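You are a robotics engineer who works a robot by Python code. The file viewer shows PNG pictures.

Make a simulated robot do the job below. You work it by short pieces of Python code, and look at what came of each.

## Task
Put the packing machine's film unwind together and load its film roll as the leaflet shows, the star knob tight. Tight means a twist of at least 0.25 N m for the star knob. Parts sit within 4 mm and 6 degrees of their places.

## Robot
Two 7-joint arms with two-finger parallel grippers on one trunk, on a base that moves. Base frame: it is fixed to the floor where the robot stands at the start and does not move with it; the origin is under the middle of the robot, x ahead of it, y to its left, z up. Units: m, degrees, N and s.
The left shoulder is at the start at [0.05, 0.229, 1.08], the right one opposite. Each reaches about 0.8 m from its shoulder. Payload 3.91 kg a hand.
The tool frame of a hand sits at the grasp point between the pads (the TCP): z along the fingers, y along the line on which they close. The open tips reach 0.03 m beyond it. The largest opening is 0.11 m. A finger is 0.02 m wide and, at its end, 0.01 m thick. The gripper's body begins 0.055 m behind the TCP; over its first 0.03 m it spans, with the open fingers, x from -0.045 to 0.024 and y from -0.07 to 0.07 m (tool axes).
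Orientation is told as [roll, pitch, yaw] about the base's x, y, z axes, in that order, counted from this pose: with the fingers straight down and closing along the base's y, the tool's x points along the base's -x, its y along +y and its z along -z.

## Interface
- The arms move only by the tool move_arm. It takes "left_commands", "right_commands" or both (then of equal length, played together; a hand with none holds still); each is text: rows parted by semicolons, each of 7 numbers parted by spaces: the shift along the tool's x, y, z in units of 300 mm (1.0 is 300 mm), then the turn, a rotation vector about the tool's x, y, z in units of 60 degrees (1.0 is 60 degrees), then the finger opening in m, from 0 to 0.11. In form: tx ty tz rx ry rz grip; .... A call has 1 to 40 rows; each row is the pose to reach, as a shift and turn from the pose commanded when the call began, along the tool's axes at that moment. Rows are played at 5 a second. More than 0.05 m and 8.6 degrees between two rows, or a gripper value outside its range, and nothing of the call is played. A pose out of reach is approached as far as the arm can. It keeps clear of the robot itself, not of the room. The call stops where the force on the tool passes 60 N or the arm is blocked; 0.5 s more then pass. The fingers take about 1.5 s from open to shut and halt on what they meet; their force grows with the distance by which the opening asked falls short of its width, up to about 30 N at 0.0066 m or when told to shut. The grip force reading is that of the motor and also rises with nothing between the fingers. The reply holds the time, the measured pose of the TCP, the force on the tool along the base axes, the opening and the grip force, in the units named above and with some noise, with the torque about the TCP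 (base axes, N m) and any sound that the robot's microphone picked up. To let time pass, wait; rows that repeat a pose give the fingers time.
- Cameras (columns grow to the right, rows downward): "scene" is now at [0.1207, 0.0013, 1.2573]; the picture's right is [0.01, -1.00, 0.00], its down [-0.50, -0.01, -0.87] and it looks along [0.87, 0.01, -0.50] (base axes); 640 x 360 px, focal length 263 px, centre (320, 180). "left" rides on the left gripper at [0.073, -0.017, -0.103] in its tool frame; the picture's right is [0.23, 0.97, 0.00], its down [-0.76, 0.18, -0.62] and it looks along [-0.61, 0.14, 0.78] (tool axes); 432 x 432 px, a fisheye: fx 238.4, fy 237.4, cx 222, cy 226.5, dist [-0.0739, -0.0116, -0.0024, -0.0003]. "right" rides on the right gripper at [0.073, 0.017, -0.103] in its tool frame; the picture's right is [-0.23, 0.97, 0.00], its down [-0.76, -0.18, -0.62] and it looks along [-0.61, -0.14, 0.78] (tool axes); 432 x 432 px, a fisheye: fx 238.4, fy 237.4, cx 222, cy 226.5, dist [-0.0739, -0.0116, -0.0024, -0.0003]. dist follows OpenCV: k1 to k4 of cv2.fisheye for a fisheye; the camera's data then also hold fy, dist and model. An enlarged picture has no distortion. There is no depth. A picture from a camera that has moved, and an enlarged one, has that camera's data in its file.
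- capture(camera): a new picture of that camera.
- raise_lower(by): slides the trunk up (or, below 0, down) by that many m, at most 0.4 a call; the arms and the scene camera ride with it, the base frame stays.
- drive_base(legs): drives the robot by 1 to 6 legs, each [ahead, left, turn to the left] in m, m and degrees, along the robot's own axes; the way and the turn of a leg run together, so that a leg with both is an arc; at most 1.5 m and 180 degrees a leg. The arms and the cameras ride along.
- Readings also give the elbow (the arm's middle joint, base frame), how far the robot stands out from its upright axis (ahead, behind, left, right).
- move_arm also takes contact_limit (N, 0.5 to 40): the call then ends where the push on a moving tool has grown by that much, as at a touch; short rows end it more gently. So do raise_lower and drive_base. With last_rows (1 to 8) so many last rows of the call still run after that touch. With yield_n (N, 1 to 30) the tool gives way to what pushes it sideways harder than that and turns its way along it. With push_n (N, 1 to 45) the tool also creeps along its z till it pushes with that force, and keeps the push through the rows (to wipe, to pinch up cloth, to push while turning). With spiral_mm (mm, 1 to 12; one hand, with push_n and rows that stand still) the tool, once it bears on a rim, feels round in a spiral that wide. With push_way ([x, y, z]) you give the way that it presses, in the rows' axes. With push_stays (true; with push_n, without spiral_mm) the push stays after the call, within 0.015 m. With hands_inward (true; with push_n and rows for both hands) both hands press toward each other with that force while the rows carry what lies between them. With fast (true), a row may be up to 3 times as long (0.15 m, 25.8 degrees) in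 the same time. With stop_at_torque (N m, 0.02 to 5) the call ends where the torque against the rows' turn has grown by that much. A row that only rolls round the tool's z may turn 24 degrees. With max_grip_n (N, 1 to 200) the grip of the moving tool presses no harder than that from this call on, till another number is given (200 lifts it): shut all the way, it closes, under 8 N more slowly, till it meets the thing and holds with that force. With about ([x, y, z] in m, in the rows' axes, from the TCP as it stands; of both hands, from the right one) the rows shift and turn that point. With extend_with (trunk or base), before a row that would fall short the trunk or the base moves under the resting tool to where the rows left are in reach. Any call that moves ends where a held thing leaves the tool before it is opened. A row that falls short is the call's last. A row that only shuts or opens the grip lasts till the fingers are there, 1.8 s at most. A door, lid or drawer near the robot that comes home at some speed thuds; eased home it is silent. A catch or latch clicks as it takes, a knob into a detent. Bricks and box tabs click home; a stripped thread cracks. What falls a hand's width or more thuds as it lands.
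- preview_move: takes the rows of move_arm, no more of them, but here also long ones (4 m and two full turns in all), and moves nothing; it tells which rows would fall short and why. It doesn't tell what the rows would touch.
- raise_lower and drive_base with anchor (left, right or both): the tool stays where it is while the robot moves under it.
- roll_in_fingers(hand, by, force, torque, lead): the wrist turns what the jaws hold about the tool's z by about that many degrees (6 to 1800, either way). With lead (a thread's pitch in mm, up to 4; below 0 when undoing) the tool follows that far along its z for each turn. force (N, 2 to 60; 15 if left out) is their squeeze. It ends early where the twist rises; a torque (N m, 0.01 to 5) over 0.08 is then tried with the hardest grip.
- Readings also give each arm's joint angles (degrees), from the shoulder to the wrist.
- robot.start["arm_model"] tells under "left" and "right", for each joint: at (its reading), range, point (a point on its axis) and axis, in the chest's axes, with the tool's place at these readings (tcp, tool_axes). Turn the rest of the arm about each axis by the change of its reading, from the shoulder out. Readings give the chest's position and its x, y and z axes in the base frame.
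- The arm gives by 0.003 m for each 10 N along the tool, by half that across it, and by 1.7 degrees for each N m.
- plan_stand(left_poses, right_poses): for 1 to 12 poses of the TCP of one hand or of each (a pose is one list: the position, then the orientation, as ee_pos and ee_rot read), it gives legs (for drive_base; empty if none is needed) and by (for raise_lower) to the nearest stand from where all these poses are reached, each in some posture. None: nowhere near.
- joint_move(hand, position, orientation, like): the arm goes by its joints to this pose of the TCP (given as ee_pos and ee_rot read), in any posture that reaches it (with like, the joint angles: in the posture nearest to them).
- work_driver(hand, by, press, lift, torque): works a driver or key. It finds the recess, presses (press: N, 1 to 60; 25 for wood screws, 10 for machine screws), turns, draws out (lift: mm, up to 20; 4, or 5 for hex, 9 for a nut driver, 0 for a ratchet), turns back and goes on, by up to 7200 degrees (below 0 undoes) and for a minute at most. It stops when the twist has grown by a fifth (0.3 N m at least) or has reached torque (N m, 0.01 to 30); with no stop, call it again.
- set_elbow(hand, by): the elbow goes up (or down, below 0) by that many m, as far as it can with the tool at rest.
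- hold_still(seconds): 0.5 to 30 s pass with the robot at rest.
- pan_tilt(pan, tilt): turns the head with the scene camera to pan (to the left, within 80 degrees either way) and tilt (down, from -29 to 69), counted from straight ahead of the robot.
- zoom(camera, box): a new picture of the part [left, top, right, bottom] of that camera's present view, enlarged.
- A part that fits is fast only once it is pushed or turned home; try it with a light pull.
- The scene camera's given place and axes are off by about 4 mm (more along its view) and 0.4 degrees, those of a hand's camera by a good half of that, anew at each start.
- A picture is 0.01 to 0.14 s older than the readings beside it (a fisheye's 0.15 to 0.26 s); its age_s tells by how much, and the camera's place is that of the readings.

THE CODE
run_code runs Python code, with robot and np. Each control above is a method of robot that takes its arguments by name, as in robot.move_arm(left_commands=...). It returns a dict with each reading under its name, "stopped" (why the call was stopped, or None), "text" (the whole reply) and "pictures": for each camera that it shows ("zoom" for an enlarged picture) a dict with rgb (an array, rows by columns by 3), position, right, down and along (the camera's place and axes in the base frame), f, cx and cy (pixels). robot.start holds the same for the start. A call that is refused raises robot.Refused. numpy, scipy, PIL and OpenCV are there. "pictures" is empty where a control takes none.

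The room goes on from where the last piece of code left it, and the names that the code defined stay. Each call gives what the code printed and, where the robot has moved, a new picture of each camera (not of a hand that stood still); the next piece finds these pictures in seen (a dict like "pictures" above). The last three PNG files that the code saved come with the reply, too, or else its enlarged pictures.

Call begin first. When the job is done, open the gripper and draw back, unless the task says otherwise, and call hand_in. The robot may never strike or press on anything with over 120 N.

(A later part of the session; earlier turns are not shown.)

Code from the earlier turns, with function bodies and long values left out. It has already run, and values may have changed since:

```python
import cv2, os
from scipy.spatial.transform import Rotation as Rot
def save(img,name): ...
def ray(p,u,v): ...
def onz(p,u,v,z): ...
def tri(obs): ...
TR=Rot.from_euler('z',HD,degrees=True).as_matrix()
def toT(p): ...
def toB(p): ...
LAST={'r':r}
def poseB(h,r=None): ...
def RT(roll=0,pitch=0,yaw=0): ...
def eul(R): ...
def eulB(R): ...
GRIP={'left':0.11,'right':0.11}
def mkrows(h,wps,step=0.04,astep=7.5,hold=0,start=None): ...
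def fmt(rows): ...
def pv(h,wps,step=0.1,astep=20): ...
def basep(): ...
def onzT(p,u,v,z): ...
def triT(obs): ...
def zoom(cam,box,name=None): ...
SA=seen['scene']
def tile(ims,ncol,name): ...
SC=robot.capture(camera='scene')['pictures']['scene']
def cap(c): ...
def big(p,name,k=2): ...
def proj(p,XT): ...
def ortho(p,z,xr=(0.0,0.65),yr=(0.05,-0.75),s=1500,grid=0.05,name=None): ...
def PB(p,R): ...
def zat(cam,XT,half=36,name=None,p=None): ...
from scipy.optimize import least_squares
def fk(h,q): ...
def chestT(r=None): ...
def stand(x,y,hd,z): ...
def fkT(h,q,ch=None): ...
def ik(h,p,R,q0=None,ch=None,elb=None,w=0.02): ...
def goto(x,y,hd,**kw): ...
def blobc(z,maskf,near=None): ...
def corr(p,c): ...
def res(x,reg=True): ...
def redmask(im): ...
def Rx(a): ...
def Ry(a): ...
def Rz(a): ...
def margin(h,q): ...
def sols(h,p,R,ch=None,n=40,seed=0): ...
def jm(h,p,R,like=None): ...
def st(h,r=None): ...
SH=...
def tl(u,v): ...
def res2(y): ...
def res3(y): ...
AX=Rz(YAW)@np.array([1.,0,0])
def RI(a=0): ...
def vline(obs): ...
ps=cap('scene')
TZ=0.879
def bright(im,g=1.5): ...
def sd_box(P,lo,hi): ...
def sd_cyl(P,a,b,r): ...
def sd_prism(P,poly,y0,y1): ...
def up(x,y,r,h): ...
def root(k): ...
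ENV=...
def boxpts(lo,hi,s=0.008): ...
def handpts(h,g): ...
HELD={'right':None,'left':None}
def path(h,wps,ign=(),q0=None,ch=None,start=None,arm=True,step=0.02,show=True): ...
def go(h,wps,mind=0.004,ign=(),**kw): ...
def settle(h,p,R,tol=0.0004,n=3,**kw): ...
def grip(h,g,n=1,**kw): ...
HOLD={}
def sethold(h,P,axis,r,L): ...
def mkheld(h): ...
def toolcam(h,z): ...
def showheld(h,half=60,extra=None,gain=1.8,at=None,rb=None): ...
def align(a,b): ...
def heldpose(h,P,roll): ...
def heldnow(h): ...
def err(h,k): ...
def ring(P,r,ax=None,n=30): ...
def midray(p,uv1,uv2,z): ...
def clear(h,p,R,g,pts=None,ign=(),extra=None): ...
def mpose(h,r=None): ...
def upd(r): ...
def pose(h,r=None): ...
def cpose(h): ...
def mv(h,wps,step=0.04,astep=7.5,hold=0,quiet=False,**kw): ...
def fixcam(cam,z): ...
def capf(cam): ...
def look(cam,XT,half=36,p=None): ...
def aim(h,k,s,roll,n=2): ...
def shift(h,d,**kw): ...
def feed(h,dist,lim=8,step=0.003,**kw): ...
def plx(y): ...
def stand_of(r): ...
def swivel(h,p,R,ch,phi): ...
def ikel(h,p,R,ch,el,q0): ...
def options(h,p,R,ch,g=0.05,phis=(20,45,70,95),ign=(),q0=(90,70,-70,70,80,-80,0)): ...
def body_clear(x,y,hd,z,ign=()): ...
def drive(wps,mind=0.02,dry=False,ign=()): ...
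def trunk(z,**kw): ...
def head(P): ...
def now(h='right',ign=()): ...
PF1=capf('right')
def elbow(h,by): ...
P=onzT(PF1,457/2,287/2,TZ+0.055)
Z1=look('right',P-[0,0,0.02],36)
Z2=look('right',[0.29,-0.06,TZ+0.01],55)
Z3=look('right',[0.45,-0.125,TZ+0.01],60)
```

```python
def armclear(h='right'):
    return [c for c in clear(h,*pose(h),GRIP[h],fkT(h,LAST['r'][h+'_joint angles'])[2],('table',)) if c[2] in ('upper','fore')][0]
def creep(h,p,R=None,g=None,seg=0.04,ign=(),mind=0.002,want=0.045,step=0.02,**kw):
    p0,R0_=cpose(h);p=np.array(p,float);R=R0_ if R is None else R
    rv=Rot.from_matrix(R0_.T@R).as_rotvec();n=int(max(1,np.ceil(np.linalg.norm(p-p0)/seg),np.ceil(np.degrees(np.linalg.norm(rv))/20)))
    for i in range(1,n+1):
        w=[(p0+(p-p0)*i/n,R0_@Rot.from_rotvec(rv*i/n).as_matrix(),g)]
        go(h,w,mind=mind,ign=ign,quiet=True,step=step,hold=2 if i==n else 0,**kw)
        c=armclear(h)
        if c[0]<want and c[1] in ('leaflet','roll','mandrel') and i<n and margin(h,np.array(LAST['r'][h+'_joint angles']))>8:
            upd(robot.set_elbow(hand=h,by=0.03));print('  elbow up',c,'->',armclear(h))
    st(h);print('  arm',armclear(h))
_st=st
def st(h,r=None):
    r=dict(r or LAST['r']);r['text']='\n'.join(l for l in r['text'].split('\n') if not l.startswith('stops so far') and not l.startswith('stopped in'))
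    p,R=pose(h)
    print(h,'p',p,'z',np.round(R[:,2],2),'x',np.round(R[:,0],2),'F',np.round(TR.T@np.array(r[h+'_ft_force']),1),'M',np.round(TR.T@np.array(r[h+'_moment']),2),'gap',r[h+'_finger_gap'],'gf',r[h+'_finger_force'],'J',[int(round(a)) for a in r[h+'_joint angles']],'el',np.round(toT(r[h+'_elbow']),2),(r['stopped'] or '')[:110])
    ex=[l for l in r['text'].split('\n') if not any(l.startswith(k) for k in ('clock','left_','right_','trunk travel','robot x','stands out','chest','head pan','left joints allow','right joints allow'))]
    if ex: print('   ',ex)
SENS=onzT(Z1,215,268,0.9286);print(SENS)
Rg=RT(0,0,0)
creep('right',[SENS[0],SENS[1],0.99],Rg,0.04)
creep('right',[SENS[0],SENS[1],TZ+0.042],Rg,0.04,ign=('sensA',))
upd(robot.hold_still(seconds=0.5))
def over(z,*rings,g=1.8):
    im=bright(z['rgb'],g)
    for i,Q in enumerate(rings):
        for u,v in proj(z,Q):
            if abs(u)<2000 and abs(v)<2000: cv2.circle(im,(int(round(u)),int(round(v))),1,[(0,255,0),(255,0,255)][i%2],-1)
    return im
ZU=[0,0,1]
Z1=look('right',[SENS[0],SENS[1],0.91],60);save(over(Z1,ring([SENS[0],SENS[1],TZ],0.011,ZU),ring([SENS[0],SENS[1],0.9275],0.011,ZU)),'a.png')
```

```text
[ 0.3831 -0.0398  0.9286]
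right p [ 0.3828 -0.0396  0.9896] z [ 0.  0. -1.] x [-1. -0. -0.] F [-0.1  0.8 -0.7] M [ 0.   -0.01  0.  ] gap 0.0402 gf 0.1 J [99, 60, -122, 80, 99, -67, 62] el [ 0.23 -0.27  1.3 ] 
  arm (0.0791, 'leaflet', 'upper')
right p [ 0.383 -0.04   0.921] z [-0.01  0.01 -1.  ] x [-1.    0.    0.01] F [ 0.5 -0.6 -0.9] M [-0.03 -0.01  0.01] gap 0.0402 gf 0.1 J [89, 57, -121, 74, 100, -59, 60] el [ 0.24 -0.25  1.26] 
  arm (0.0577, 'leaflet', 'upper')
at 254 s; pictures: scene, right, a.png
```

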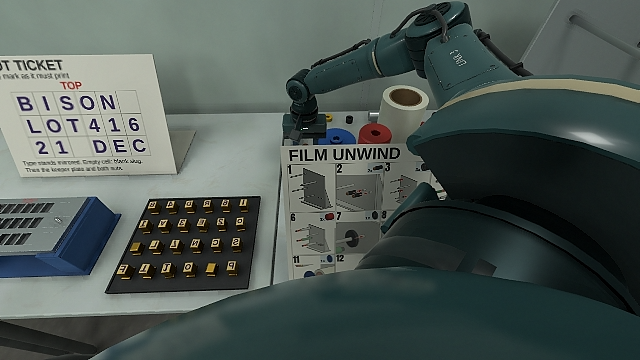

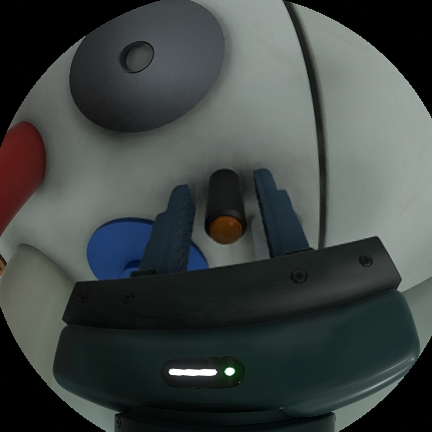

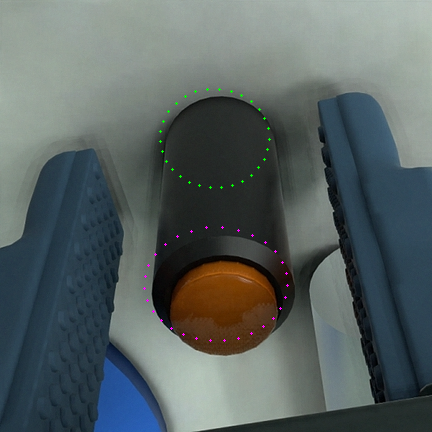

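```python
grip('right',0.0,max_grip_n=200)
sethold('right',[SENS[0]+0.0015,SENS[1],TZ],[0,0,-1],0.011,0.049)
ENV.pop('sensA')
p,R=cpose('right')
creep('right',p+[0,0,0.04],ign=[('table','held')],step=0.015)
upd(robot.hold_still(seconds=0.5))
z,im=showheld('right',55);save(im,'a.png')
creep('right',[0.36,-0.06,1.20],RT(0,-15,0),seg=0.08,step=0.025)
creep('right',[0.34,-0.10,1.27],RT(0,-35,0),seg=0.08,step=0.025)
```

```text
right p [ 0.383 -0.04   0.921] z [-0.01  0.   -1.  ] x [-1.    0.    0.01] F [0.3 0.4 0.3] M [-0.01 -0.    0.  ] gap 0.0208 gf 30.8 J [89, 57, -121, 74, 100, -59, 60] el [ 0.24 -0.25  1.26] 
raw in-hand [-0.0018  0.0001  0.042 ] [-0.0052 -0.0035  1.    ]
right p [ 0.3831 -0.04    0.9613] z [-0.01  0.   -1.  ] x [-1.    0.    0.01] F [ 0.3  0.7 -0.6] M [-0.01 -0.01  0.01] gap 0.0208 gf 30.0 J [93, 59, -120, 77, 99, -64, 61] el [ 0.24 -0.27  1.28] 
  arm (0.0732, 'leaflet', 'upper')
right p [ 0.3598 -0.0596  1.2002] z [ 0.26 -0.   -0.97] x [-0.97  0.   -0.26] F [ 0.1 -0.1 -0.2] M [0.03 0.01 0.01] gap 0.0207 gf 29.7 J [123, 71, -112, 101, 87, -93, 72] el [ 0.21 -0.34  1.34] 
  arm (0.1145, 'leaflet', 'upper')
right p [ 0.3397 -0.0997  1.2699] z [ 0.57 -0.   -0.82] x [-0.82 -0.   -0.57] F [-0.1  0.7 -0.3] M [ 0.01  0.   -0.04] gap 0.0207 gf 29.9 J [131, 80, -106, 118, 72, -102, 76] el [ 0.18 -0.38  1.33] 
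  arm (0.1083, 'leaflet', 'upper')
at 264 s; pictures: scene, right, a.png
```

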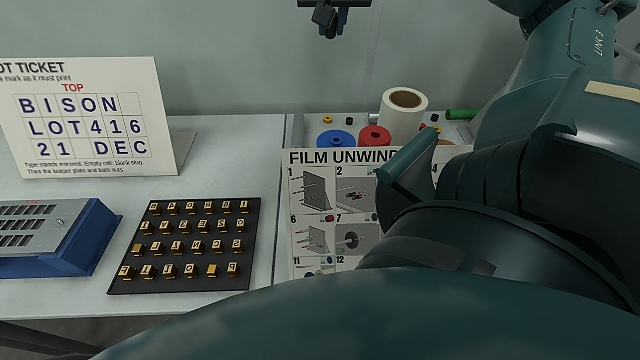

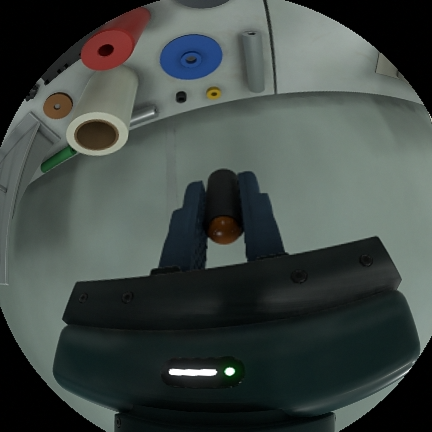

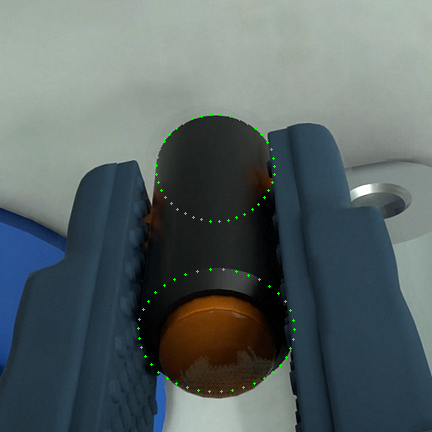

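```python
drive([(-0.52,-0.08,45),(-0.52,-0.08,0)])
st('right')
p,R=cpose('right')
go('right',[([0.04,-0.38,1.26],RI(135))],step=0.025,astep=5)
drive([(-0.52,-0.50,0)])
trunk(1.17)
head([0.3,-0.75,1.1])
go('right',[([0.10,-0.85,1.02],RI(90))],step=0.025,astep=5)
drive([(-0.36,-0.50,0)])
go('right',[heldpose('right',SH['T1']-AX*0.02,90)],step=0.02,hold=2)
aim('right','T1',-0.008,90)
def check(h,k,half=40,rt=0.004,scene=True):
    z,im=showheld(h,half,ring(SH[k],rt),at=SH[k]-AX*0.006);ims=[im]
    if scene:
        zs=look('scene',SH[k]-AX*0.02,30);ims.append(over(zs,ring(heldnow(h)[0],HOLD[h]['r']),ring(SH[k],rt),g=1.5)[:,104:536])
    tile(ims,2,'a.png');return z
z=check('right','T1')
```

```text
drive clearance (0.0798, 'leaflet', 'right held')
base [-0.515 -0.078] 0.1 None
right p [-0.0966 -0.5126  1.2696] z [ 0.41 -0.41 -0.82] x [-0.58  0.57 -0.58] F [ 0.7  0.8 -0.5] M [-0.01  0.01 -0.01] gap 0.0207 gf 30.6 J [131, 80, -106, 118, 72, -102, 76] el [-0.4  -0.61  1.33] 
right p [ 0.0402 -0.3798  1.26  ] z [ 1.    0.01 -0.  ] x [ 0.01 -0.71 -0.71] F [ 0.   0.4 -0.1] M [-0.    0.01 -0.02] gap 0.0207 gf 30.0 J [114, 72, -122, 124, -9, -50, 60] el [-0.35 -0.59  1.32] 
drive clearance (0.091, 'bin', 'legs')
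base [-0.519 -0.501] 0.6 None
chest z 1.1689 None
right p [ 0.0998 -0.8494  1.021 ] z [ 1.    0.01 -0.  ] x [ 0.01 -1.   -0.01] F [-0.2  0.6 -0.4] M [ 0.03  0.03 -0.03] gap 0.0207 gf 29.8 J [92, 63, -121, 101, -36, -46, 41] el [-0.31 -1.    1.17] 
drive clearance (0.0539, 'S3', 'right body')
base [-0.361 -0.502] 0.3 None
right p [ 0.3339 -0.852   1.0114] z [ 1.  0. -0.] x [ 0. -1. -0.] F [-0.9  0.3 -0.5] M [-0.02  0.01 -0.02] gap 0.0207 gf 30.6 J [87, 50, -116, 78, -39, -39, 50] el [-0.1  -0.96  1.16] 
  T1: depth -7.8 mm, to plate 23.4; lateral y,z [ 0.3 -0.4] angle y,z [-0.15  0.  ]
at 288 s; pictures: scene, right, left, a.png
```

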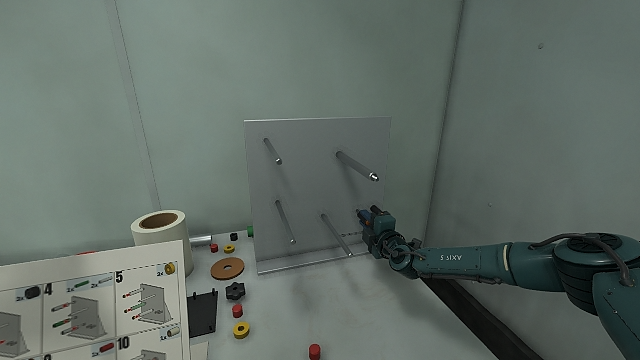

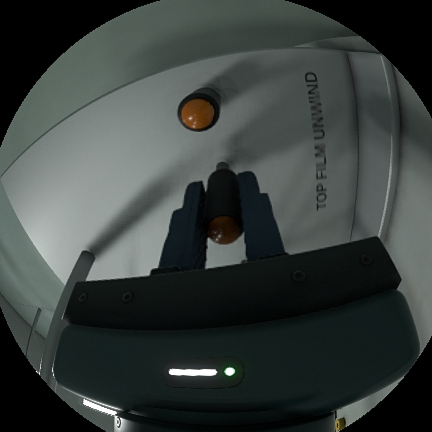

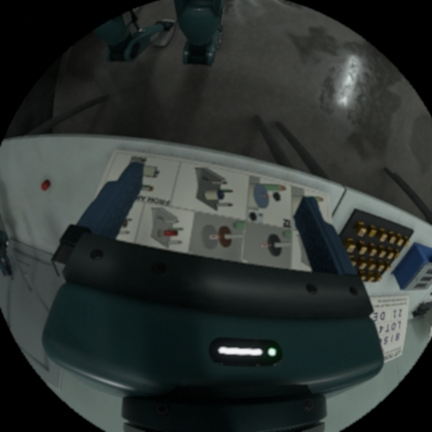

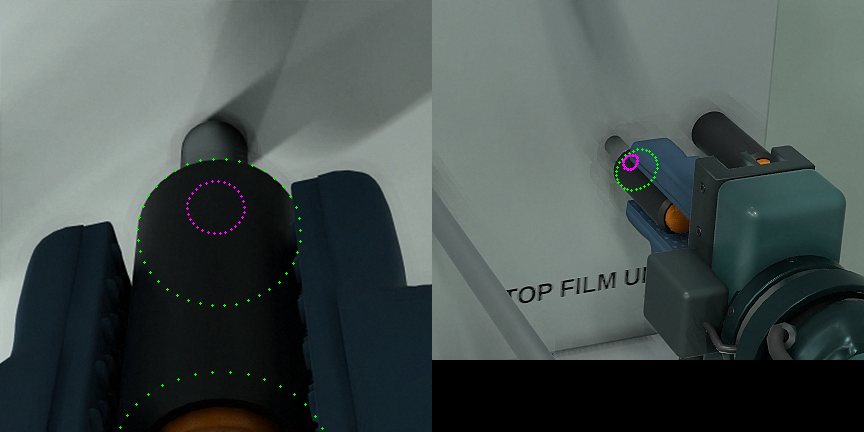

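```python
feed('right',0.030,10,0.002);err('right','T1')
feed('right',0.005,14,0.001,quiet=True);err('right','T1')
feed('right',-0.006,6,0.001,quiet=True);err('right','T1')
grip('right',0.04);HELD['right']=None
ENV['sens1']=('cyl',root('T1')-AX*0.055,root('T1'),0.011)
p,R=cpose('right')
go('right',[(p-AX*0.08,R)],step=0.02,hold=2,ign=[('sens1','fing'),('plate','fing')]);upd(robot.hold_still(seconds=0.5))
z=look('right',[0.39,-0.878,1.01],60)
zs=look('scene',p-AX*0.16,40);p,R=pose('right')
tile([bright(z['rgb']),over(zs,boxpts([-0.045,-0.02,-0.125],[-0.044,0.02,-0.055],0.01)@R.T+p,g=1.5)],2,'a.png')
```

```text
right p [ 0.3725 -0.8522  1.0092] z [ 1.  0. -0.] x [ 0. -1. -0.] F [-3.2 -0.4 -0.8] M [ 0.01  0.02 -0.01] gap 0.0207 gf 30.1 J [84, 44, -114, 66, -42, -33, 55] el [-0.08 -0.93  1.14] stopped in row 16 (right hand): the force on the tool changed by as much as was asked; the commanded pose now 
    ['heard: snap']
  T1: depth 17.7 mm, to plate -2.2; lateral y,z [-0.4 -1.6] angle y,z [-0.05  0.  ]
  T1: depth 17.7 mm, to plate -2.2; lateral y,z [-0.4 -1.7] angle y,z [-0.05 -0.1 ]
  T1: depth 17.6 mm, to plate -2.1; lateral y,z [-0.4 -1.7] angle y,z [-0.15 -0.1 ]
right p [ 0.3722 -0.8499  1.0111] z [ 1.    0.01 -0.  ] x [ 0.01 -1.    0.  ] F [0.4 0.  0.3] M [-0.03 -0.02  0.02] gap 0.0395 gf 0.2 J [84, 44, -113, 66, -42, -33, 54] el [-0.08 -0.93  1.14] 
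right p [ 0.2927 -0.8512  1.0112] z [ 1.  0. -0.] x [ 0. -1.  0.] F [ 0.4  0.6 -0.4] M [0.   0.   0.01] gap 0.0395 gf 0.1 J [86, 58, -115, 89, -38, -42, 45] el [-0.13 -0.98  1.15]
at 297 s; pictures: scene, right, a.png
```

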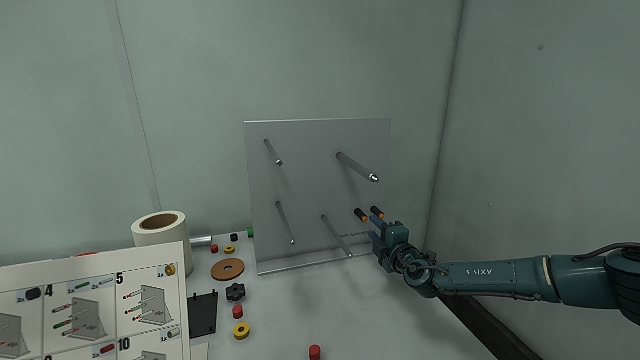

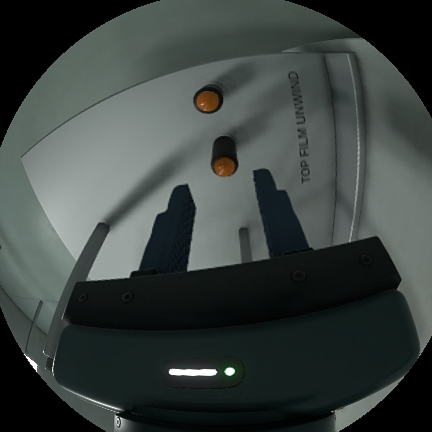

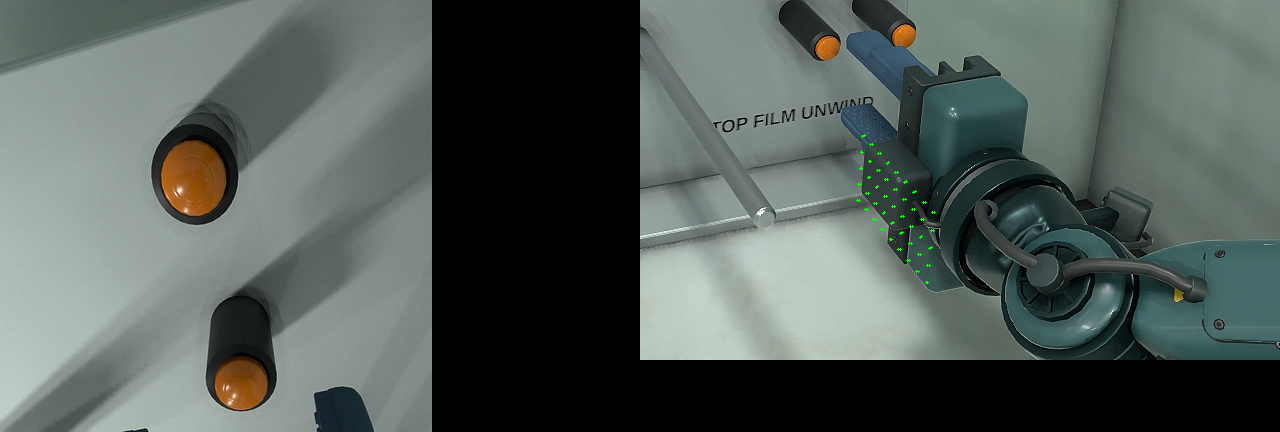

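```python
def plx(y): return 0.411+0.009*(-0.59-y)
ENV['leaflet']=('prism',[(0.008,TZ),(0.02,TZ),(0.162,1.145),(0.15,1.15)],-0.438,-0.003)
ENV['lbase']=('box',[0.01,-0.438,TZ],[0.195,-0.003,TZ+0.005])
ENV['lg1']=('prism',[(0.015,TZ),(0.19,TZ),(0.15,1.12)],-0.10,-0.08)
ENV['lg2']=('prism',[(0.015,TZ),(0.19,TZ),(0.15,1.12)],-0.36,-0.335)
ENV['roll']=up(0.455,-0.311,0.058,0.162)
ENV['wall']=('box',[0.635,-3,0],[1,3,3])
ENV.update({'sp1':up(0.235,-0.19,0.011,0.018),'sp2':up(0.562,-0.182,0.011,0.018),'sp3':up(0.586,-0.487,0.011,0.018),
 'col1':up(0.2,-0.497,0.016,0.012),'col2':up(0.521,-0.471,0.016,0.012),'col3':up(0.578,-0.111,0.016,0.012),
 'cap1':up(0.104,-0.628,0.011,0.02),'cap2':up(0.253,-0.492,0.011,0.02),'cap3':up(0.533,-0.426,0.011,0.02),
 'green':('cyl',[0.589,-0.532,TZ+0.018],[0.589,-0.695,TZ+0.018],0.018),'grey2':('cyl',[0.581,-0.252,TZ+0.018],[0.581,-0.415,TZ+0.018],0.018),
 'grey1':('cyl',[0.418,-0.008,TZ+0.018],[0.58,-0.012,TZ+0.018],0.018),
 'black':up(0.285,-0.066,0.05,0.012),'brown':up(0.422,-0.465,0.045,0.008),'blue':up(0.46,-0.128,0.062,0.008),'hub':up(0.46,-0.128,0.02,0.022),
 'knob':up(0.31,-0.488,0.026,0.025),'rack':('box',[0.217,-0.443,TZ],[0.337,-0.25,TZ+0.016])})
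def gpose(xy,yaw,lean,zc=0.009,gapz=0.002,back=0.0):
    """upright part: tool yawed, leaning by `lean` (>0: camera low); part centre on the finger's middle line"""
    R=Rz(yaw)@Ry(-lean)@RT()
    s,c=abs(np.sin(np.radians(lean))),np.cos(np.radians(lean))
    d=(zc-gapz-0.01*s)/c      # finger tip beyond the part centre
    return np.array([xy[0],xy[1],TZ+zc])+R[:,2]*(d-0.03),R
def gsearch(name,g,leans=(0,15,30,42,-15,-30,-42),yaws=range(-180,180,15),n=10,zc=0.009,ign=()):
    xy=ENV[name][1];out=[]
    for lean in leans:
        for yaw in yaws:
            p,R=gpose(xy,yaw,lean,zc)
            c=clear('right',p,R,g,None,(name,('table','fing'))+tuple(ign))[0]
            out.append((c[0],yaw,lean,c[1],c[2]))
    out.sort(reverse=True);return out[:n]
for k in ('sp1','sp2','sp3'): print(k,gsearch(k,0.036,n=14))
```

```text
sp1 [(0.0053, 120, -15, 'mandrel', 'fing'), (-0.0017, 135, -15, 'mandrel', 'cam'), (-0.0036, 75, -42, 'mandrel', 'fing'), (-0.0037, -75, 30, 'mandrel', 'body'), (-0.0068, -120, -30, 'mandrel', 'cam'), (-0.0072, 30, 15, 'leaflet', 'wrist'), (-0.0084, 105, -15, 'mandrel', 'body'), (-0.0088, 105, -30, 'lg1', 'body'), (-0.0095, -30, 15, 'lg1', 'cam'), (-0.0097, 90, -30, 'lg1', 'body'), (-0.0098, -90, -42, 'mandrel', 'body'), (-0.0099, 90, -42, 'lg1', 'body'), (-0.0099, -45, 15, 'lg1', 'cam'), (-0.01, -90, 42, 'lg1', 'body')]
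sp2 [(0.021, 150, -30, 'col3', 'fing'), (0.021, 0, 0, 'wall', 'wrist'), (0.021, -30, 30, 'col3', 'fing'), (0.0198, 120, -30, 'wall', 'body'), (0.0196, 135, -30, 'col3', 'fing'), (0.0196, -45, 30, 'col3', 'fing'), (0.0195, 150, -42, 'col3', 'fing'), (0.0195, -30, 42, 'col3', 'fing'), (0.0185, 120, -42, 'col3', 'fing'), (0.0174, -30, 15, 'wall', 'body'), (0.0163, 165, -30, 'roll', 'body'), (0.0163, 165, -42, 'roll', 'body'), (0.0163, -15, 42, 'roll', 'body'), (0.0163, -15, 30, 'roll', 'body')]
sp3 [(0.0158, 150, -30, 'green', 'fing'), (0.0151, -15, 42, 'green', 'fing'), (0.0126, 135, -30, 'wall', 'body'), (0.0115, 165, -30, 'green', 'fing'), (0.0115, -15, 30, 'green', 'fing'), (0.0099, 165, -42, 'roll', 'body'), (0.009, 0, 15, 'green', 'fing'), (0.0085, -15, 15, 'wall', 'body'), (0.0059, 15, 15, 'green', 'fing'), (0.004, 15, 30, 'gusset', 'wrist'), (0.0032, -165, -30, 'gusset', 'body'), (0.0004, 0, 30, 'gusset', 'body'), (0.0, 0, 42, 'gusset', 'body'), (0.0, -180, -30, 'gusset', 'body')]
at 297 s; pictures: none, as the robot has not moved
```

```python
def tofar(by=-0.12,bx=-0.29,hd=45):
    p,R=cpose('right')
    (x,y),h0=basep()
    drive([(-0.50,y,h0)])
    trunk(1.283)
    go('right',[([0.02,y-0.28,1.25],RT(0,-45,-30))])
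    drive([(-0.50,by,h0),(-0.50,by,hd),(bx,by,hd)])
    head([0.4,by-0.05,0.95]);st('right');now()
go('right',[([0.2,-0.85,1.03],None)])
tofar()
```

```text
right p [ 0.2002 -0.8506  1.0297] z [ 1.  0. -0.] x [ 0.   -1.    0.01] F [-0.2 -0.6  0.8] M [-0.   -0.04  0.  ] gap 0.0395 gf 0.0 J [86, 73, -115, 112, -38, -48, 36] el [-0.2  -1.02  1.16] 
drive clearance (0.0727, 'table', 'right body')
base [-0.497 -0.497] 0.1 None
chest z 1.2805 None
right p [ 0.0203 -0.782   1.25  ] z [ 0.61 -0.35 -0.71] x [-0.61  0.35 -0.71] F [ 0.1 -0.1 -0.6] M [-0.01 -0.    0.01] gap 0.0395 gf 0.1 J [96, 53, -76, 114, 54, -103, 81] el [-0.24 -0.96  1.3 ] 
drive clearance (0.0774, 'leaflet', 'right fing')
base [-0.288 -0.127] 43.6 None
right p [0.2803 0.0242 1.2513] z [ 0.69  0.17 -0.7 ] x [-0.68 -0.17 -0.71] F [0.4 0.5 0.4] M [-0.02  0.01  0.02] gap 0.0395 gf 0.0 J [96, 53, -76, 114, 54, -103, 81] el [ 0.22 -0.29  1.3 ] 
clear now [(0.0855, 'leaflet', 'upper'), (0.0917, 'leaflet', 'cam'), (0.1182, 'leaflet', 'fore')]
at 315 s; pictures: scene, right, left
```

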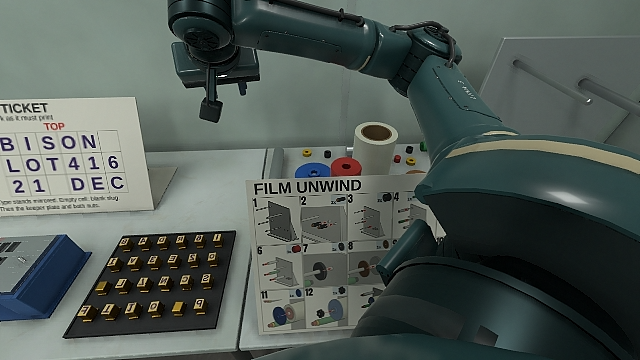

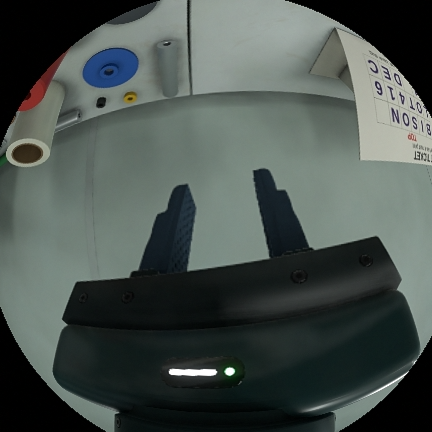

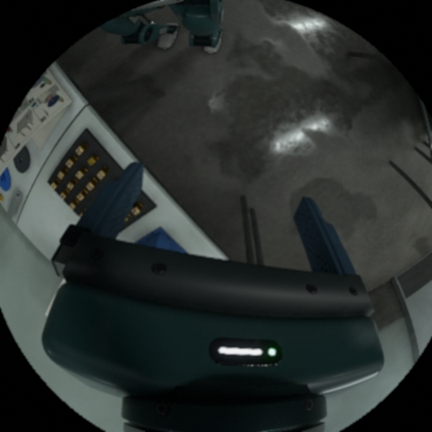

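```python
creep('right',[0.30,-0.20,1.20],RT(0,-10,0),0.11,seg=0.08)
if armclear()[0]<0.09: elbow('right',0.06)
upd(robot.hold_still(seconds=0.5))
PM1=capf('right');ZM1=look('right',[0.302,-0.203,1.04],55);ZR1=look('right',[0.455,-0.311,1.04],70)
creep('right',[0.44,-0.31,1.20],RT(0,-10,0),0.11,seg=0.08)
upd(robot.hold_still(seconds=0.5))
PM2=capf('right');ZR2=look('right',[0.455,-0.311,1.04],75)
tile([over(ZM1,ring([0.302,-0.203,1.04],0.036,ZU)),over(ZR1,ring([0.455,-0.311,1.04],0.056,ZU)),over(ZR2,ring([0.455,-0.311,1.04],0.056,ZU))],3,'a.png')
tile([bright(PM1['rgb'],1.6),bright(PM2['rgb'],1.6)],2,'b.png')
```

```text
right p [ 0.2994 -0.2     1.2003] z [ 0.17 -0.   -0.99] x [-0.99 -0.   -0.17] F [-0.6 -0.5 -0.1] M [-0.02  0.01  0.02] gap 0.1102 gf 0.0 J [89, 86, -68, 110, 88, -106, 66] el [ 0.15 -0.46  1.28] 
  arm (0.0743, 'leaflet', 'upper')
right p [ 0.2994 -0.2     1.2003] z [ 0.17 -0.   -0.99] x [-0.99 -0.   -0.17] F [0.2 0.6 1. ] M [-0.01  0.01  0.  ] gap 0.1102 gf 0.2 J [146, 86, -129, 111, 90, -101, 66] el [ 0.14 -0.46  1.31] 
    ['right hand out of reach, approached as far as the arm can: row 1']
right p [ 0.4399 -0.3098  1.2002] z [ 0.18 -0.   -0.98] x [-0.98  0.   -0.18] F [ 0.1 -0.8  0.5] M [-0.    0.01 -0.02] gap 0.1102 gf 0.1 J [137, 83, -124, 74, 86, -95, 32] el [ 0.15 -0.45  1.32] 
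  arm (0.103, 'S1', 'upper')
at 326 s; pictures: scene, right, a.png, b.png
```

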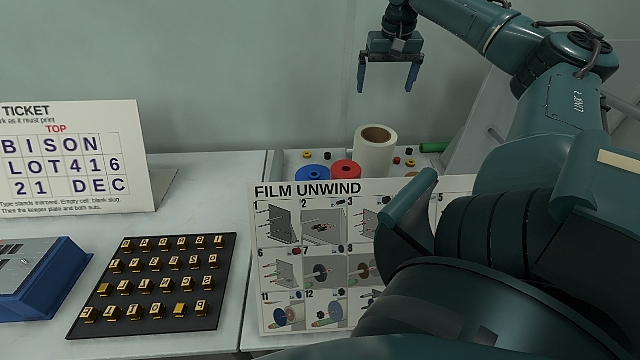

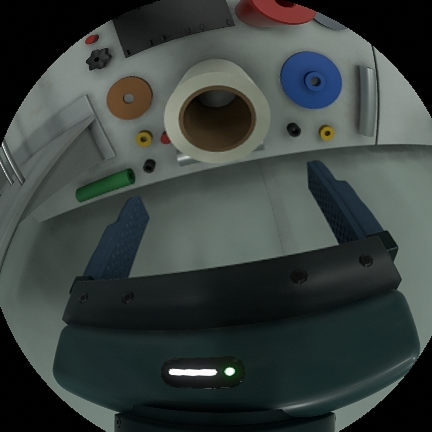

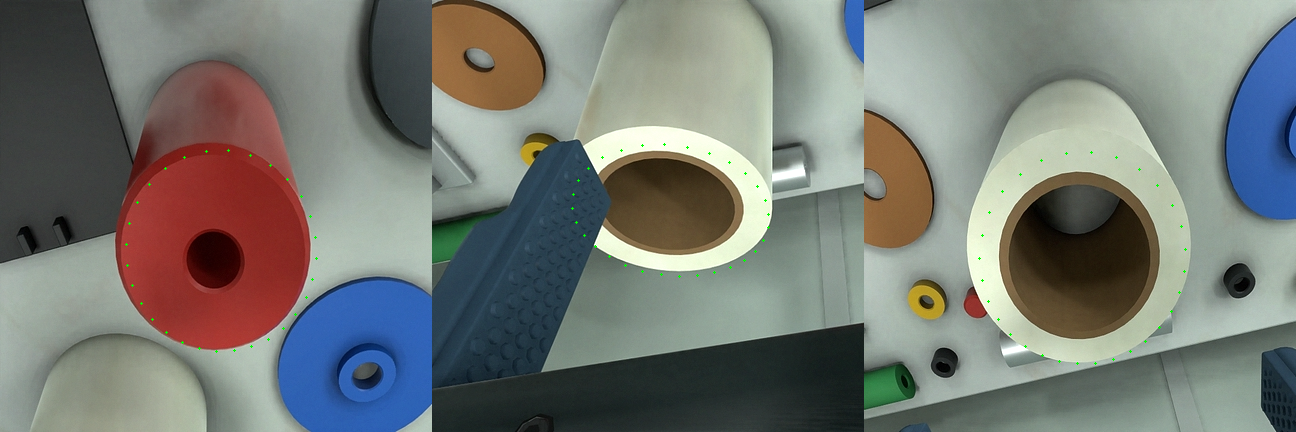

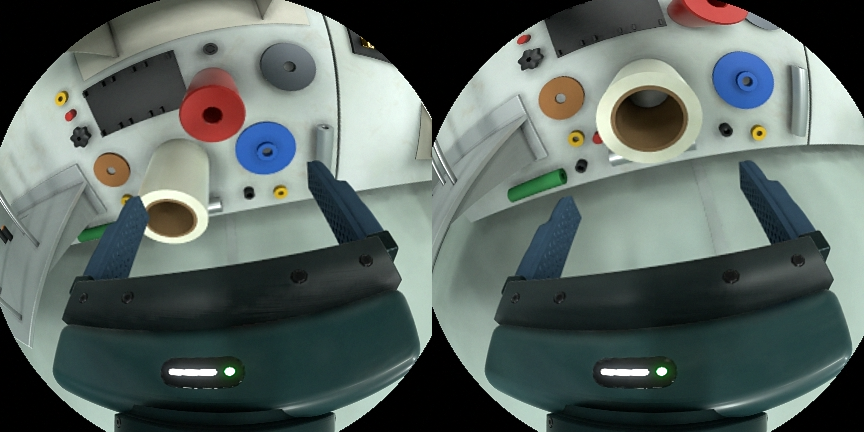

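```python
def circfit(obs,x0,ax=(0,0,1),fix={}):
    """obs: [(pic,[(u,v)..],dz)], circle centre x,y,z and radius; dz: offset along the axis"""
    ax=np.array(ax,float);x0=np.array(x0,float);free=[i for i in range(4) if i not in fix]
    def full(y):
        x=x0.copy();x[free]=y
        for i in fix: x[i]=fix[i]
        return x
    def f(y):
        x=full(y);e=[]
        for o in obs:
            c=x[:3]+ax*(o[2] if len(o)>2 else 0)
            for u,v in o[1]:
                oo,d=ray(o[0],u,v);oo=toT(oo);d=TR.T@d
                P=oo+d*((c-oo)@ax)/(d@ax);e.append((np.linalg.norm(P-c)-x[3])*1000)
        return e
    s=least_squares(f,x0[free],x_scale=0.001);print('circle',full(s.x),'res mm',np.round(s.fun,1));return full(s.x)
RO=circfit([(ZR1,[(228,126),(341,205),(250,271)]),(ZR2,[(103,245),(326,245),(216,362),(215,128)])],[0.455,-0.311,1.04,0.056])
RIn=circfit([(ZR1,[(228,158),(303,208),(240,249)]),(ZR2,[(145,255),(287,255),(216,183),(216,329)])],[0.455,-0.311,1.04,0.04])
MA=circfit([(ZM1,[(116,245),(310,245),(210,143),(213,350)]),(ZM1,[(209,61)],-0.158)],[0.30,-0.203,1.037,0.036])
MA2=circfit([(ZM1,[(116,245),(310,245),(210,143),(213,350)])],[0.30,-0.203,1.037,0.036],fix={2:1.037})
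print('bore',circfit([(ZM1,[(186,260),(244,260),(215,229),(215,291)])],[0.30,-0.203,1.037,0.011],fix={2:1.039}))
print('seam',vline([(ZR1,386,230),(ZR2,304,390)]),vline([(ZR1,386,230),(ZR2,304,390),(SA,320,60),(SC,42,110),(ps,143,70)]))
print('table back',onzT(ZR2,250,365,TZ),onzT(ZR2,420,322,TZ),onzT(ZR2,40,412,TZ))
```

```text
circle [ 0.4521 -0.3122  1.0342  0.0609] res mm [-0.1 -0.3 -0.2 -0.   0.3  0.3  0.1]
circle [ 0.4504 -0.3114  1.0357  0.0384] res mm [-0.1 -0.5 -0.3  0.2  0.7 -0.2  0.2]
circle [ 0.3037 -0.2064  1.0304  0.038 ] res mm [-0.1 -0.1  0.1  0.1 -0. ]
circle [ 0.3012 -0.2059  1.037   0.0371] res mm [-0.1 -0.1  0.1  0.1]
circle [ 0.3015 -0.2054  1.039   0.0112] res mm [-0.1 -0.1  0.1  0.1]
bore [ 0.3015 -0.2054  1.039   0.0112]
seam [ 0.6606 -0.2608] [ 0.6332 -0.2585]
table back [ 0.623 -0.313  0.879] [ 0.6173 -0.1377  0.879 ] [ 0.6231 -0.5599  0.879 ]
at 326 s; pictures: none, as the robot has not moved
```

```python
ENV['wall']=('box',[0.64,-3,0],[1,3,3])
ENV['roll']=up(0.4515,-0.312,0.0605,0.156);ENV['mandrel']=up(0.3025,-0.206,0.0375,0.156)
def weigh(h='right',s=3):
    r=upd(robot.hold_still(seconds=s));F=TR.T@np.array(r[h+'_ft_force']);print('mean F',np.round(F,2),'M',np.round(TR.T@np.array(r[h+'_moment']),3));return F
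creep('right',[0.3025,-0.206,1.12],RT(0,0,0),0.105,seg=0.06)
weigh()
creep('right',[0.3025,-0.206,1.012],RT(0,0,0),0.105)
upd(robot.hold_still(seconds=0.5))
Z1=look('right',[0.3025,-0.206,1.03],100);save(over(Z1,ring([0.3025,-0.206,1.034],0.0375,ZU),ring([0.3025,-0.206,TZ],0.0375,ZU)),'a.png')
```

```text
right p [ 0.3027 -0.206   1.12  ] z [ 0.  0. -1.] x [-1.  0. -0.] F [-0.3 -0.2  0. ] M [ 0.03  0.02 -0.03] gap 0.1051 gf 0.0 J [127, 87, -124, 106, 92, -93, 62] el [ 0.15 -0.46  1.29] 
  arm (0.0851, 'leaflet', 'upper')
mean F [-0.37  0.19  0.4 ] M [-0.007 -0.008 -0.01 ]
right p [ 0.3027 -0.2062  1.0119] z [ 0.  0. -1.] x [-1. -0.  0.] F [-0.3  0.3 -0.4] M [0.03 0.   0.02] gap 0.1051 gf 0.1 J [113, 85, -129, 104, 88, -74, 62] el [ 0.15 -0.45  1.29] 
  arm (0.0716, 'leaflet', 'fore')
at 337 s; pictures: scene, right, a.png
```

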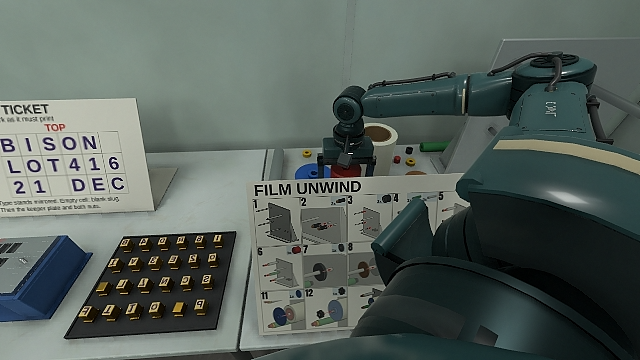

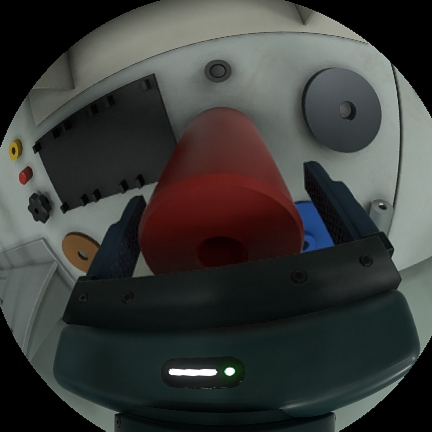

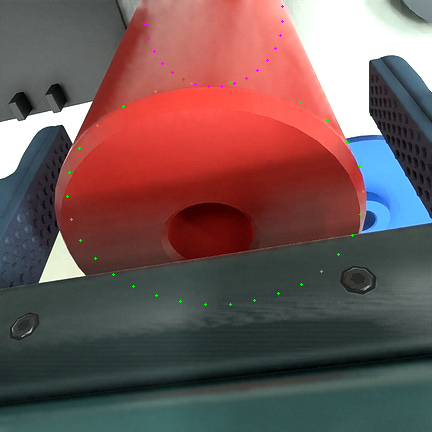

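```python
print('tray',[onzT(SA,u,v,TZ+0.005)[:2] for u,v in [(128,176),(219,176),(81,235),(193,235)]],'ticket base',onzT(SA,178,133,TZ),onzT(SA,156,160,TZ))
grip('right',0.0,max_grip_n=200)
sethold('right',[0.3025,-0.206,TZ],[0,0,-1],0.0375,0.156);ENV.pop('mandrel')
p,R=cpose('right')
creep('right',p+[0,0,0.045],ign=[('table','held'),('rack','held')],step=0.01,seg=0.05)
weigh();Z1=look('right',[0.3025,-0.206,1.06],100)
z,im=showheld('right',100,gain=1.3);save(im,'a.png')
```

```text
tray [array([0.2529, 0.3699]), array([0.2522, 0.0766]), array([0.0163, 0.3576]), array([0.0156, 0.0736])] ticket base [0.5347 0.3262 0.879 ] [0.3478 0.3267 0.879 ]
right p [ 0.3027 -0.2062  1.0119] z [ 0.  0. -1.] x [-1. -0.  0.] F [ 0.2 -0.2 -5.8] M [0.01 0.02 0.03] gap 0.0748 gf 29.5 J [113, 85, -129, 104, 88, -74, 62] el [ 0.15 -0.45  1.29] 
raw in-hand [0.0002 0.0002 0.1329] [0. 0. 1.]
right p [ 0.3025 -0.2063  1.057 ] z [ 0.  0. -1.] x [-1. -0.  0.] F [-0.8  0.3 -4.3] M [ 0.01 -0.02  0.01] gap 0.0748 gf 30.8 J [116, 87, -124, 106, 89, -83, 62] el [ 0.14 -0.46  1.29] 
  arm (0.0758, 'leaflet', 'upper')
mean F [-0.27 -1.08 -4.4 ] M [-0.026 -0.03   0.04 ]
at 344 s; pictures: scene, right, a.png
```

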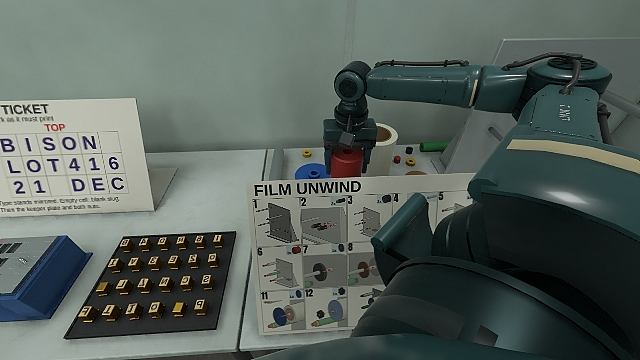

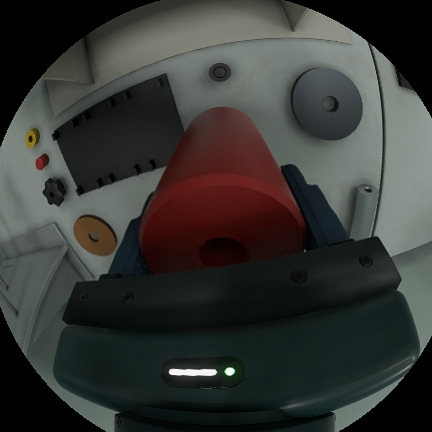

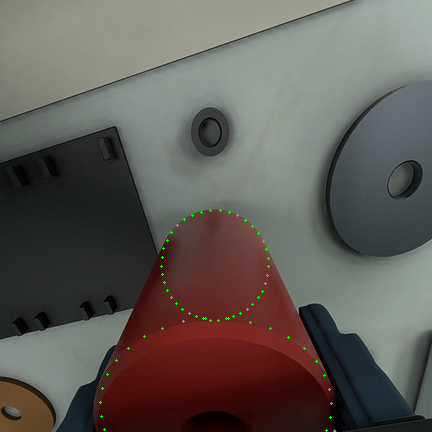

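```python
ENV['tray']=('box',[0.01,0.07,TZ],[0.256,0.375,TZ+0.035])
ENV['ticket']=('prism',[(0.335,TZ),(0.54,TZ),(0.49,1.155)],0.313,0.76)
creep('right',[0.345,-0.17,1.065],ign=[('table','held')],step=0.015,seg=0.06)
drive([(-0.31,-0.127,None),(-0.31,0.10,None)])
creep('right',[0.335,0.18,1.05],RT(0,0,0),ign=[('table','held')],step=0.015,seg=0.06)
p,R=cpose('right')
mv('right',[([p[0],p[1],1.018],R)],step=0.008)
mv('right',[([p[0],p[1],1.005],R)],step=0.001,contact_limit=6)
weigh(s=1);print(heldnow('right'))
```

```text
right p [ 0.3452 -0.1697  1.065 ] z [ 0.  0. -1.] x [-1. -0.  0.] F [ 0.1  0.2 -4.7] M [0. 0. 0.] gap 0.0748 gf 30.3 J [112, 76, -122, 93, 95, -80, 59] el [ 0.18 -0.41  1.31] 
  arm (0.0924, 'leaflet', 'upper')
drive clearance (0.0361, 'tray', 'right held')
base [-0.31   0.095] 43.7 None
right p [0.3354 0.1803 1.0503] z [ 0.01  0.   -1.  ] x [-1.   -0.01 -0.01] F [-0.7  0.4 -4.7] M [ 0.   -0.03  0.05] gap 0.0748 gf 29.9 J [103, 54, -119, 78, 102, -74, 64] el [ 0.19 -0.07  1.32] 
  arm (0.0998, 'leaflet', 'upper')
right p [0.3353 0.1807 1.018 ] z [ 0.01 -0.   -1.  ] x [-1.   -0.01 -0.01] F [-0.6 -0.5 -5.5] M [-0.01 -0.02 -0.01] gap 0.0748 gf 30.1 J [99, 53, -119, 77, 100, -71, 64] el [ 0.2  -0.07  1.31] 
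right p [0.335  0.1811 1.011 ] z [ 0.  0. -1.] x [-1. -0. -0.] F [-0.5  1.1 -2.5] M [0.01 0.06 0.01] gap 0.0748 gf 29.8 J [98, 53, -119, 76, 100, -70, 64] el [ 0.19 -0.07  1.3 ] stopped in row 12 (right hand): the force on the tool changed by as much as was asked; the commanded pose now 
mean F [-0.46  0.53 -3.2 ] M [ 0.047  0.039 -0.06 ]
(array([0.3355, 0.18  , 0.8773]), array([ 0.0017, -0.0017, -1.    ]))
at 356 s; pictures: scene, right, left
```

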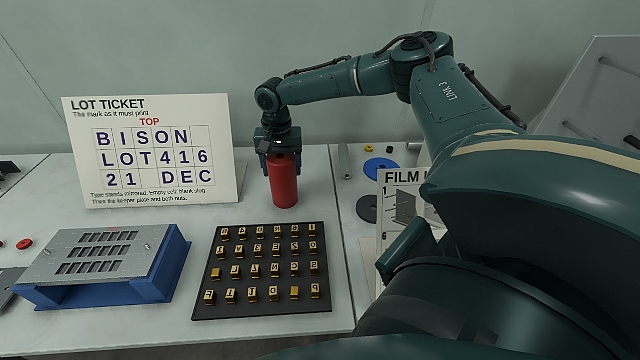

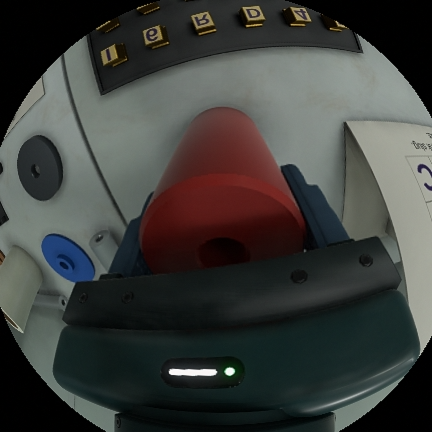

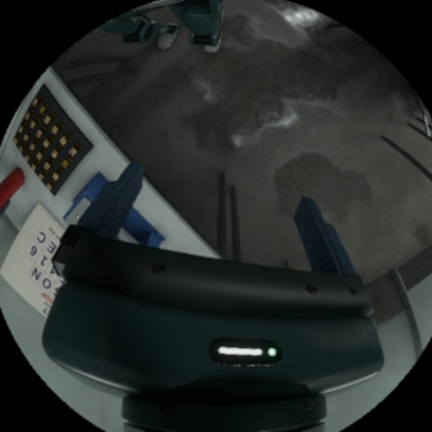

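```python
c,a=heldnow('right');MAND=c.copy()
grip('right',0.105);HELD['right']=None
ENV['mandrel']=up(c[0],c[1],0.0375,0.156)
p,R=cpose('right')
creep('right',[p[0],p[1],1.13],R,seg=0.06)
creep('right',[0.37,0.0,1.15],RT(0,0,60),0.05,seg=0.1)
drive([(-0.31,-0.15,None),(-0.28,-0.15,None)])
RC=np.array([0.4515,-0.312])
creep('right',[RC[0]-0.0493,RC[1],1.10],RT(0,0,90),0.05,seg=0.06)
upd(robot.hold_still(seconds=0.5))
Z1=look('right',[RC[0]-0.02,RC[1],1.035],110);save(over(Z1,ring([*RC,1.035],0.0605,ZU),ring([*RC,1.035],0.038,ZU),g=1.2),'a.png')
```

```text
right p [0.3355 0.1803 1.0103] z [ 0. -0. -1.] x [-1.  0. -0.] F [-0.3  0.5 -0.3] M [-0.01 -0.   -0.02] gap 0.1054 gf 0.0 J [98, 53, -118, 76, 100, -70, 64] el [ 0.19 -0.07  1.3 ] 
right p [0.3356 0.1807 1.1298] z [ 0. -0. -1.] x [-1.  0. -0.] F [-0.7  0.6  0.3] M [0.03 0.02 0.01] gap 0.1054 gf 0.1 J [110, 54, -115, 78, 103, -85, 64] el [ 0.19 -0.08  1.34] 
  arm (0.1179, 'leaflet', 'upper')
right p [ 0.3698 -0.      1.15  ] z [ 0. -0. -1.] x [-0.5  -0.87 -0.  ] F [ 0.8 -0.8  0.3] M [ 0.03  0.02 -0.02] gap 0.0498 gf 0.0 J [116, 79, -111, 82, 94, -95, -14] el [ 0.15 -0.2   1.31] 
  arm (0.0998, 'leaflet', 'upper')
drive clearance (0.0854, 'roll', 'right fing')
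base [-0.282 -0.145] 43.3 None
right p [ 0.4021 -0.3117  1.1   ] z [-0.01 -0.   -1.  ] x [ 0. -1.  0.] F [-0.1 -0.2 -0.6] M [-0.01 -0.02  0.03] gap 0.0498 gf 0.1 J [111, 87, -111, 81, 91, -90, -53] el [ 0.15 -0.48  1.29] 
  arm (0.0689, 'S1', 'upper')
at 370 s; pictures: scene, right, left, a.png
```

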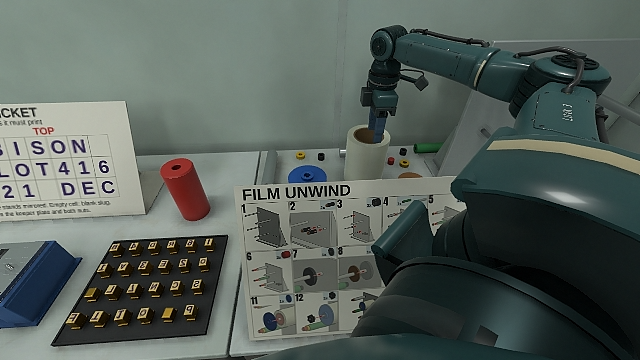

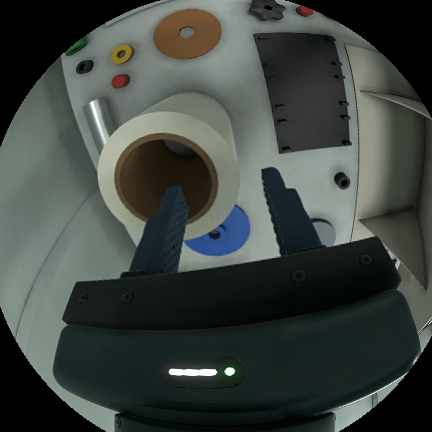

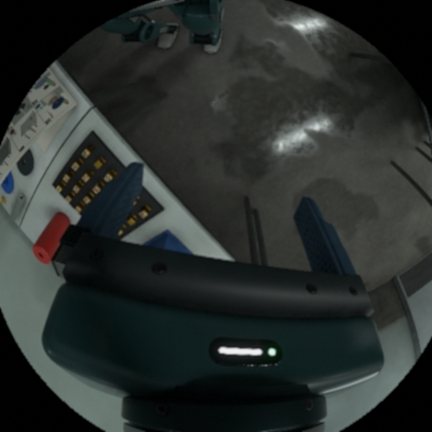

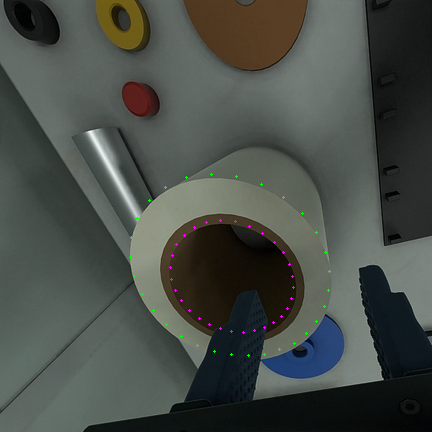

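```python
creep('right',[RC[0]-0.0487,RC[1]+0.001,1.005],RT(0,0,90),0.05,ign=[('roll','fing')],seg=0.05)
grip('right',0.0,max_grip_n=200)
def setheld_raw(h,P,axis,r,L):
    p,R=pose(h);HOLD[h]={'c':R.T@(np.array(P)-p),'a':R.T@np.array(axis,float),'r':r,'L':L};mkheld(h)
setheld_raw('right',[RC[0],RC[1]+0.001,TZ],[0,0,-1],0.0605,0.156);ENV.pop('roll')
p,R=cpose('right')
mv('right',[(p+[0,0,0.012],R)],step=0.003,hold=2);weigh(s=2)
z,im=showheld('right',110,gain=1.2);save(im,'a.png')
```

```text
right p [ 0.4032 -0.3106  1.005 ] z [-0.01 -0.   -1.  ] x [ 0. -1.  0.] F [-0.2  0.1  0.7] M [-0.01 -0.   -0.03] gap 0.0498 gf 0.0 J [98, 83, -116, 77, 95, -73, -54] el [ 0.16 -0.46  1.28] 
  arm (0.0712, 'leaflet', 'upper')
right p [ 0.4032 -0.3106  1.005 ] z [ 0.    0.01 -1.  ] x [-0.   -1.   -0.01] F [-1.  -0.3 -0.4] M [ 0.09 -0.04 -0.06] gap 0.0232 gf 30.7 J [98, 84, -116, 77, 95, -72, -54] el [ 0.16 -0.46  1.28] 
right p [ 0.4033 -0.3107  1.0172] z [-0.  0. -1.] x [ 0. -1. -0.] F [ 0.3  0.1 -9.6] M [-0.01  0.46  0.03] gap 0.0227 gf 30.6 J [99, 85, -114, 79, 94, -75, -53] el [ 0.16 -0.47  1.28] 
mean F [-0.15  0.13 -8.9 ] M [-0.011  0.446  0.03 ]
at 377 s; pictures: scene, right, a.png
```

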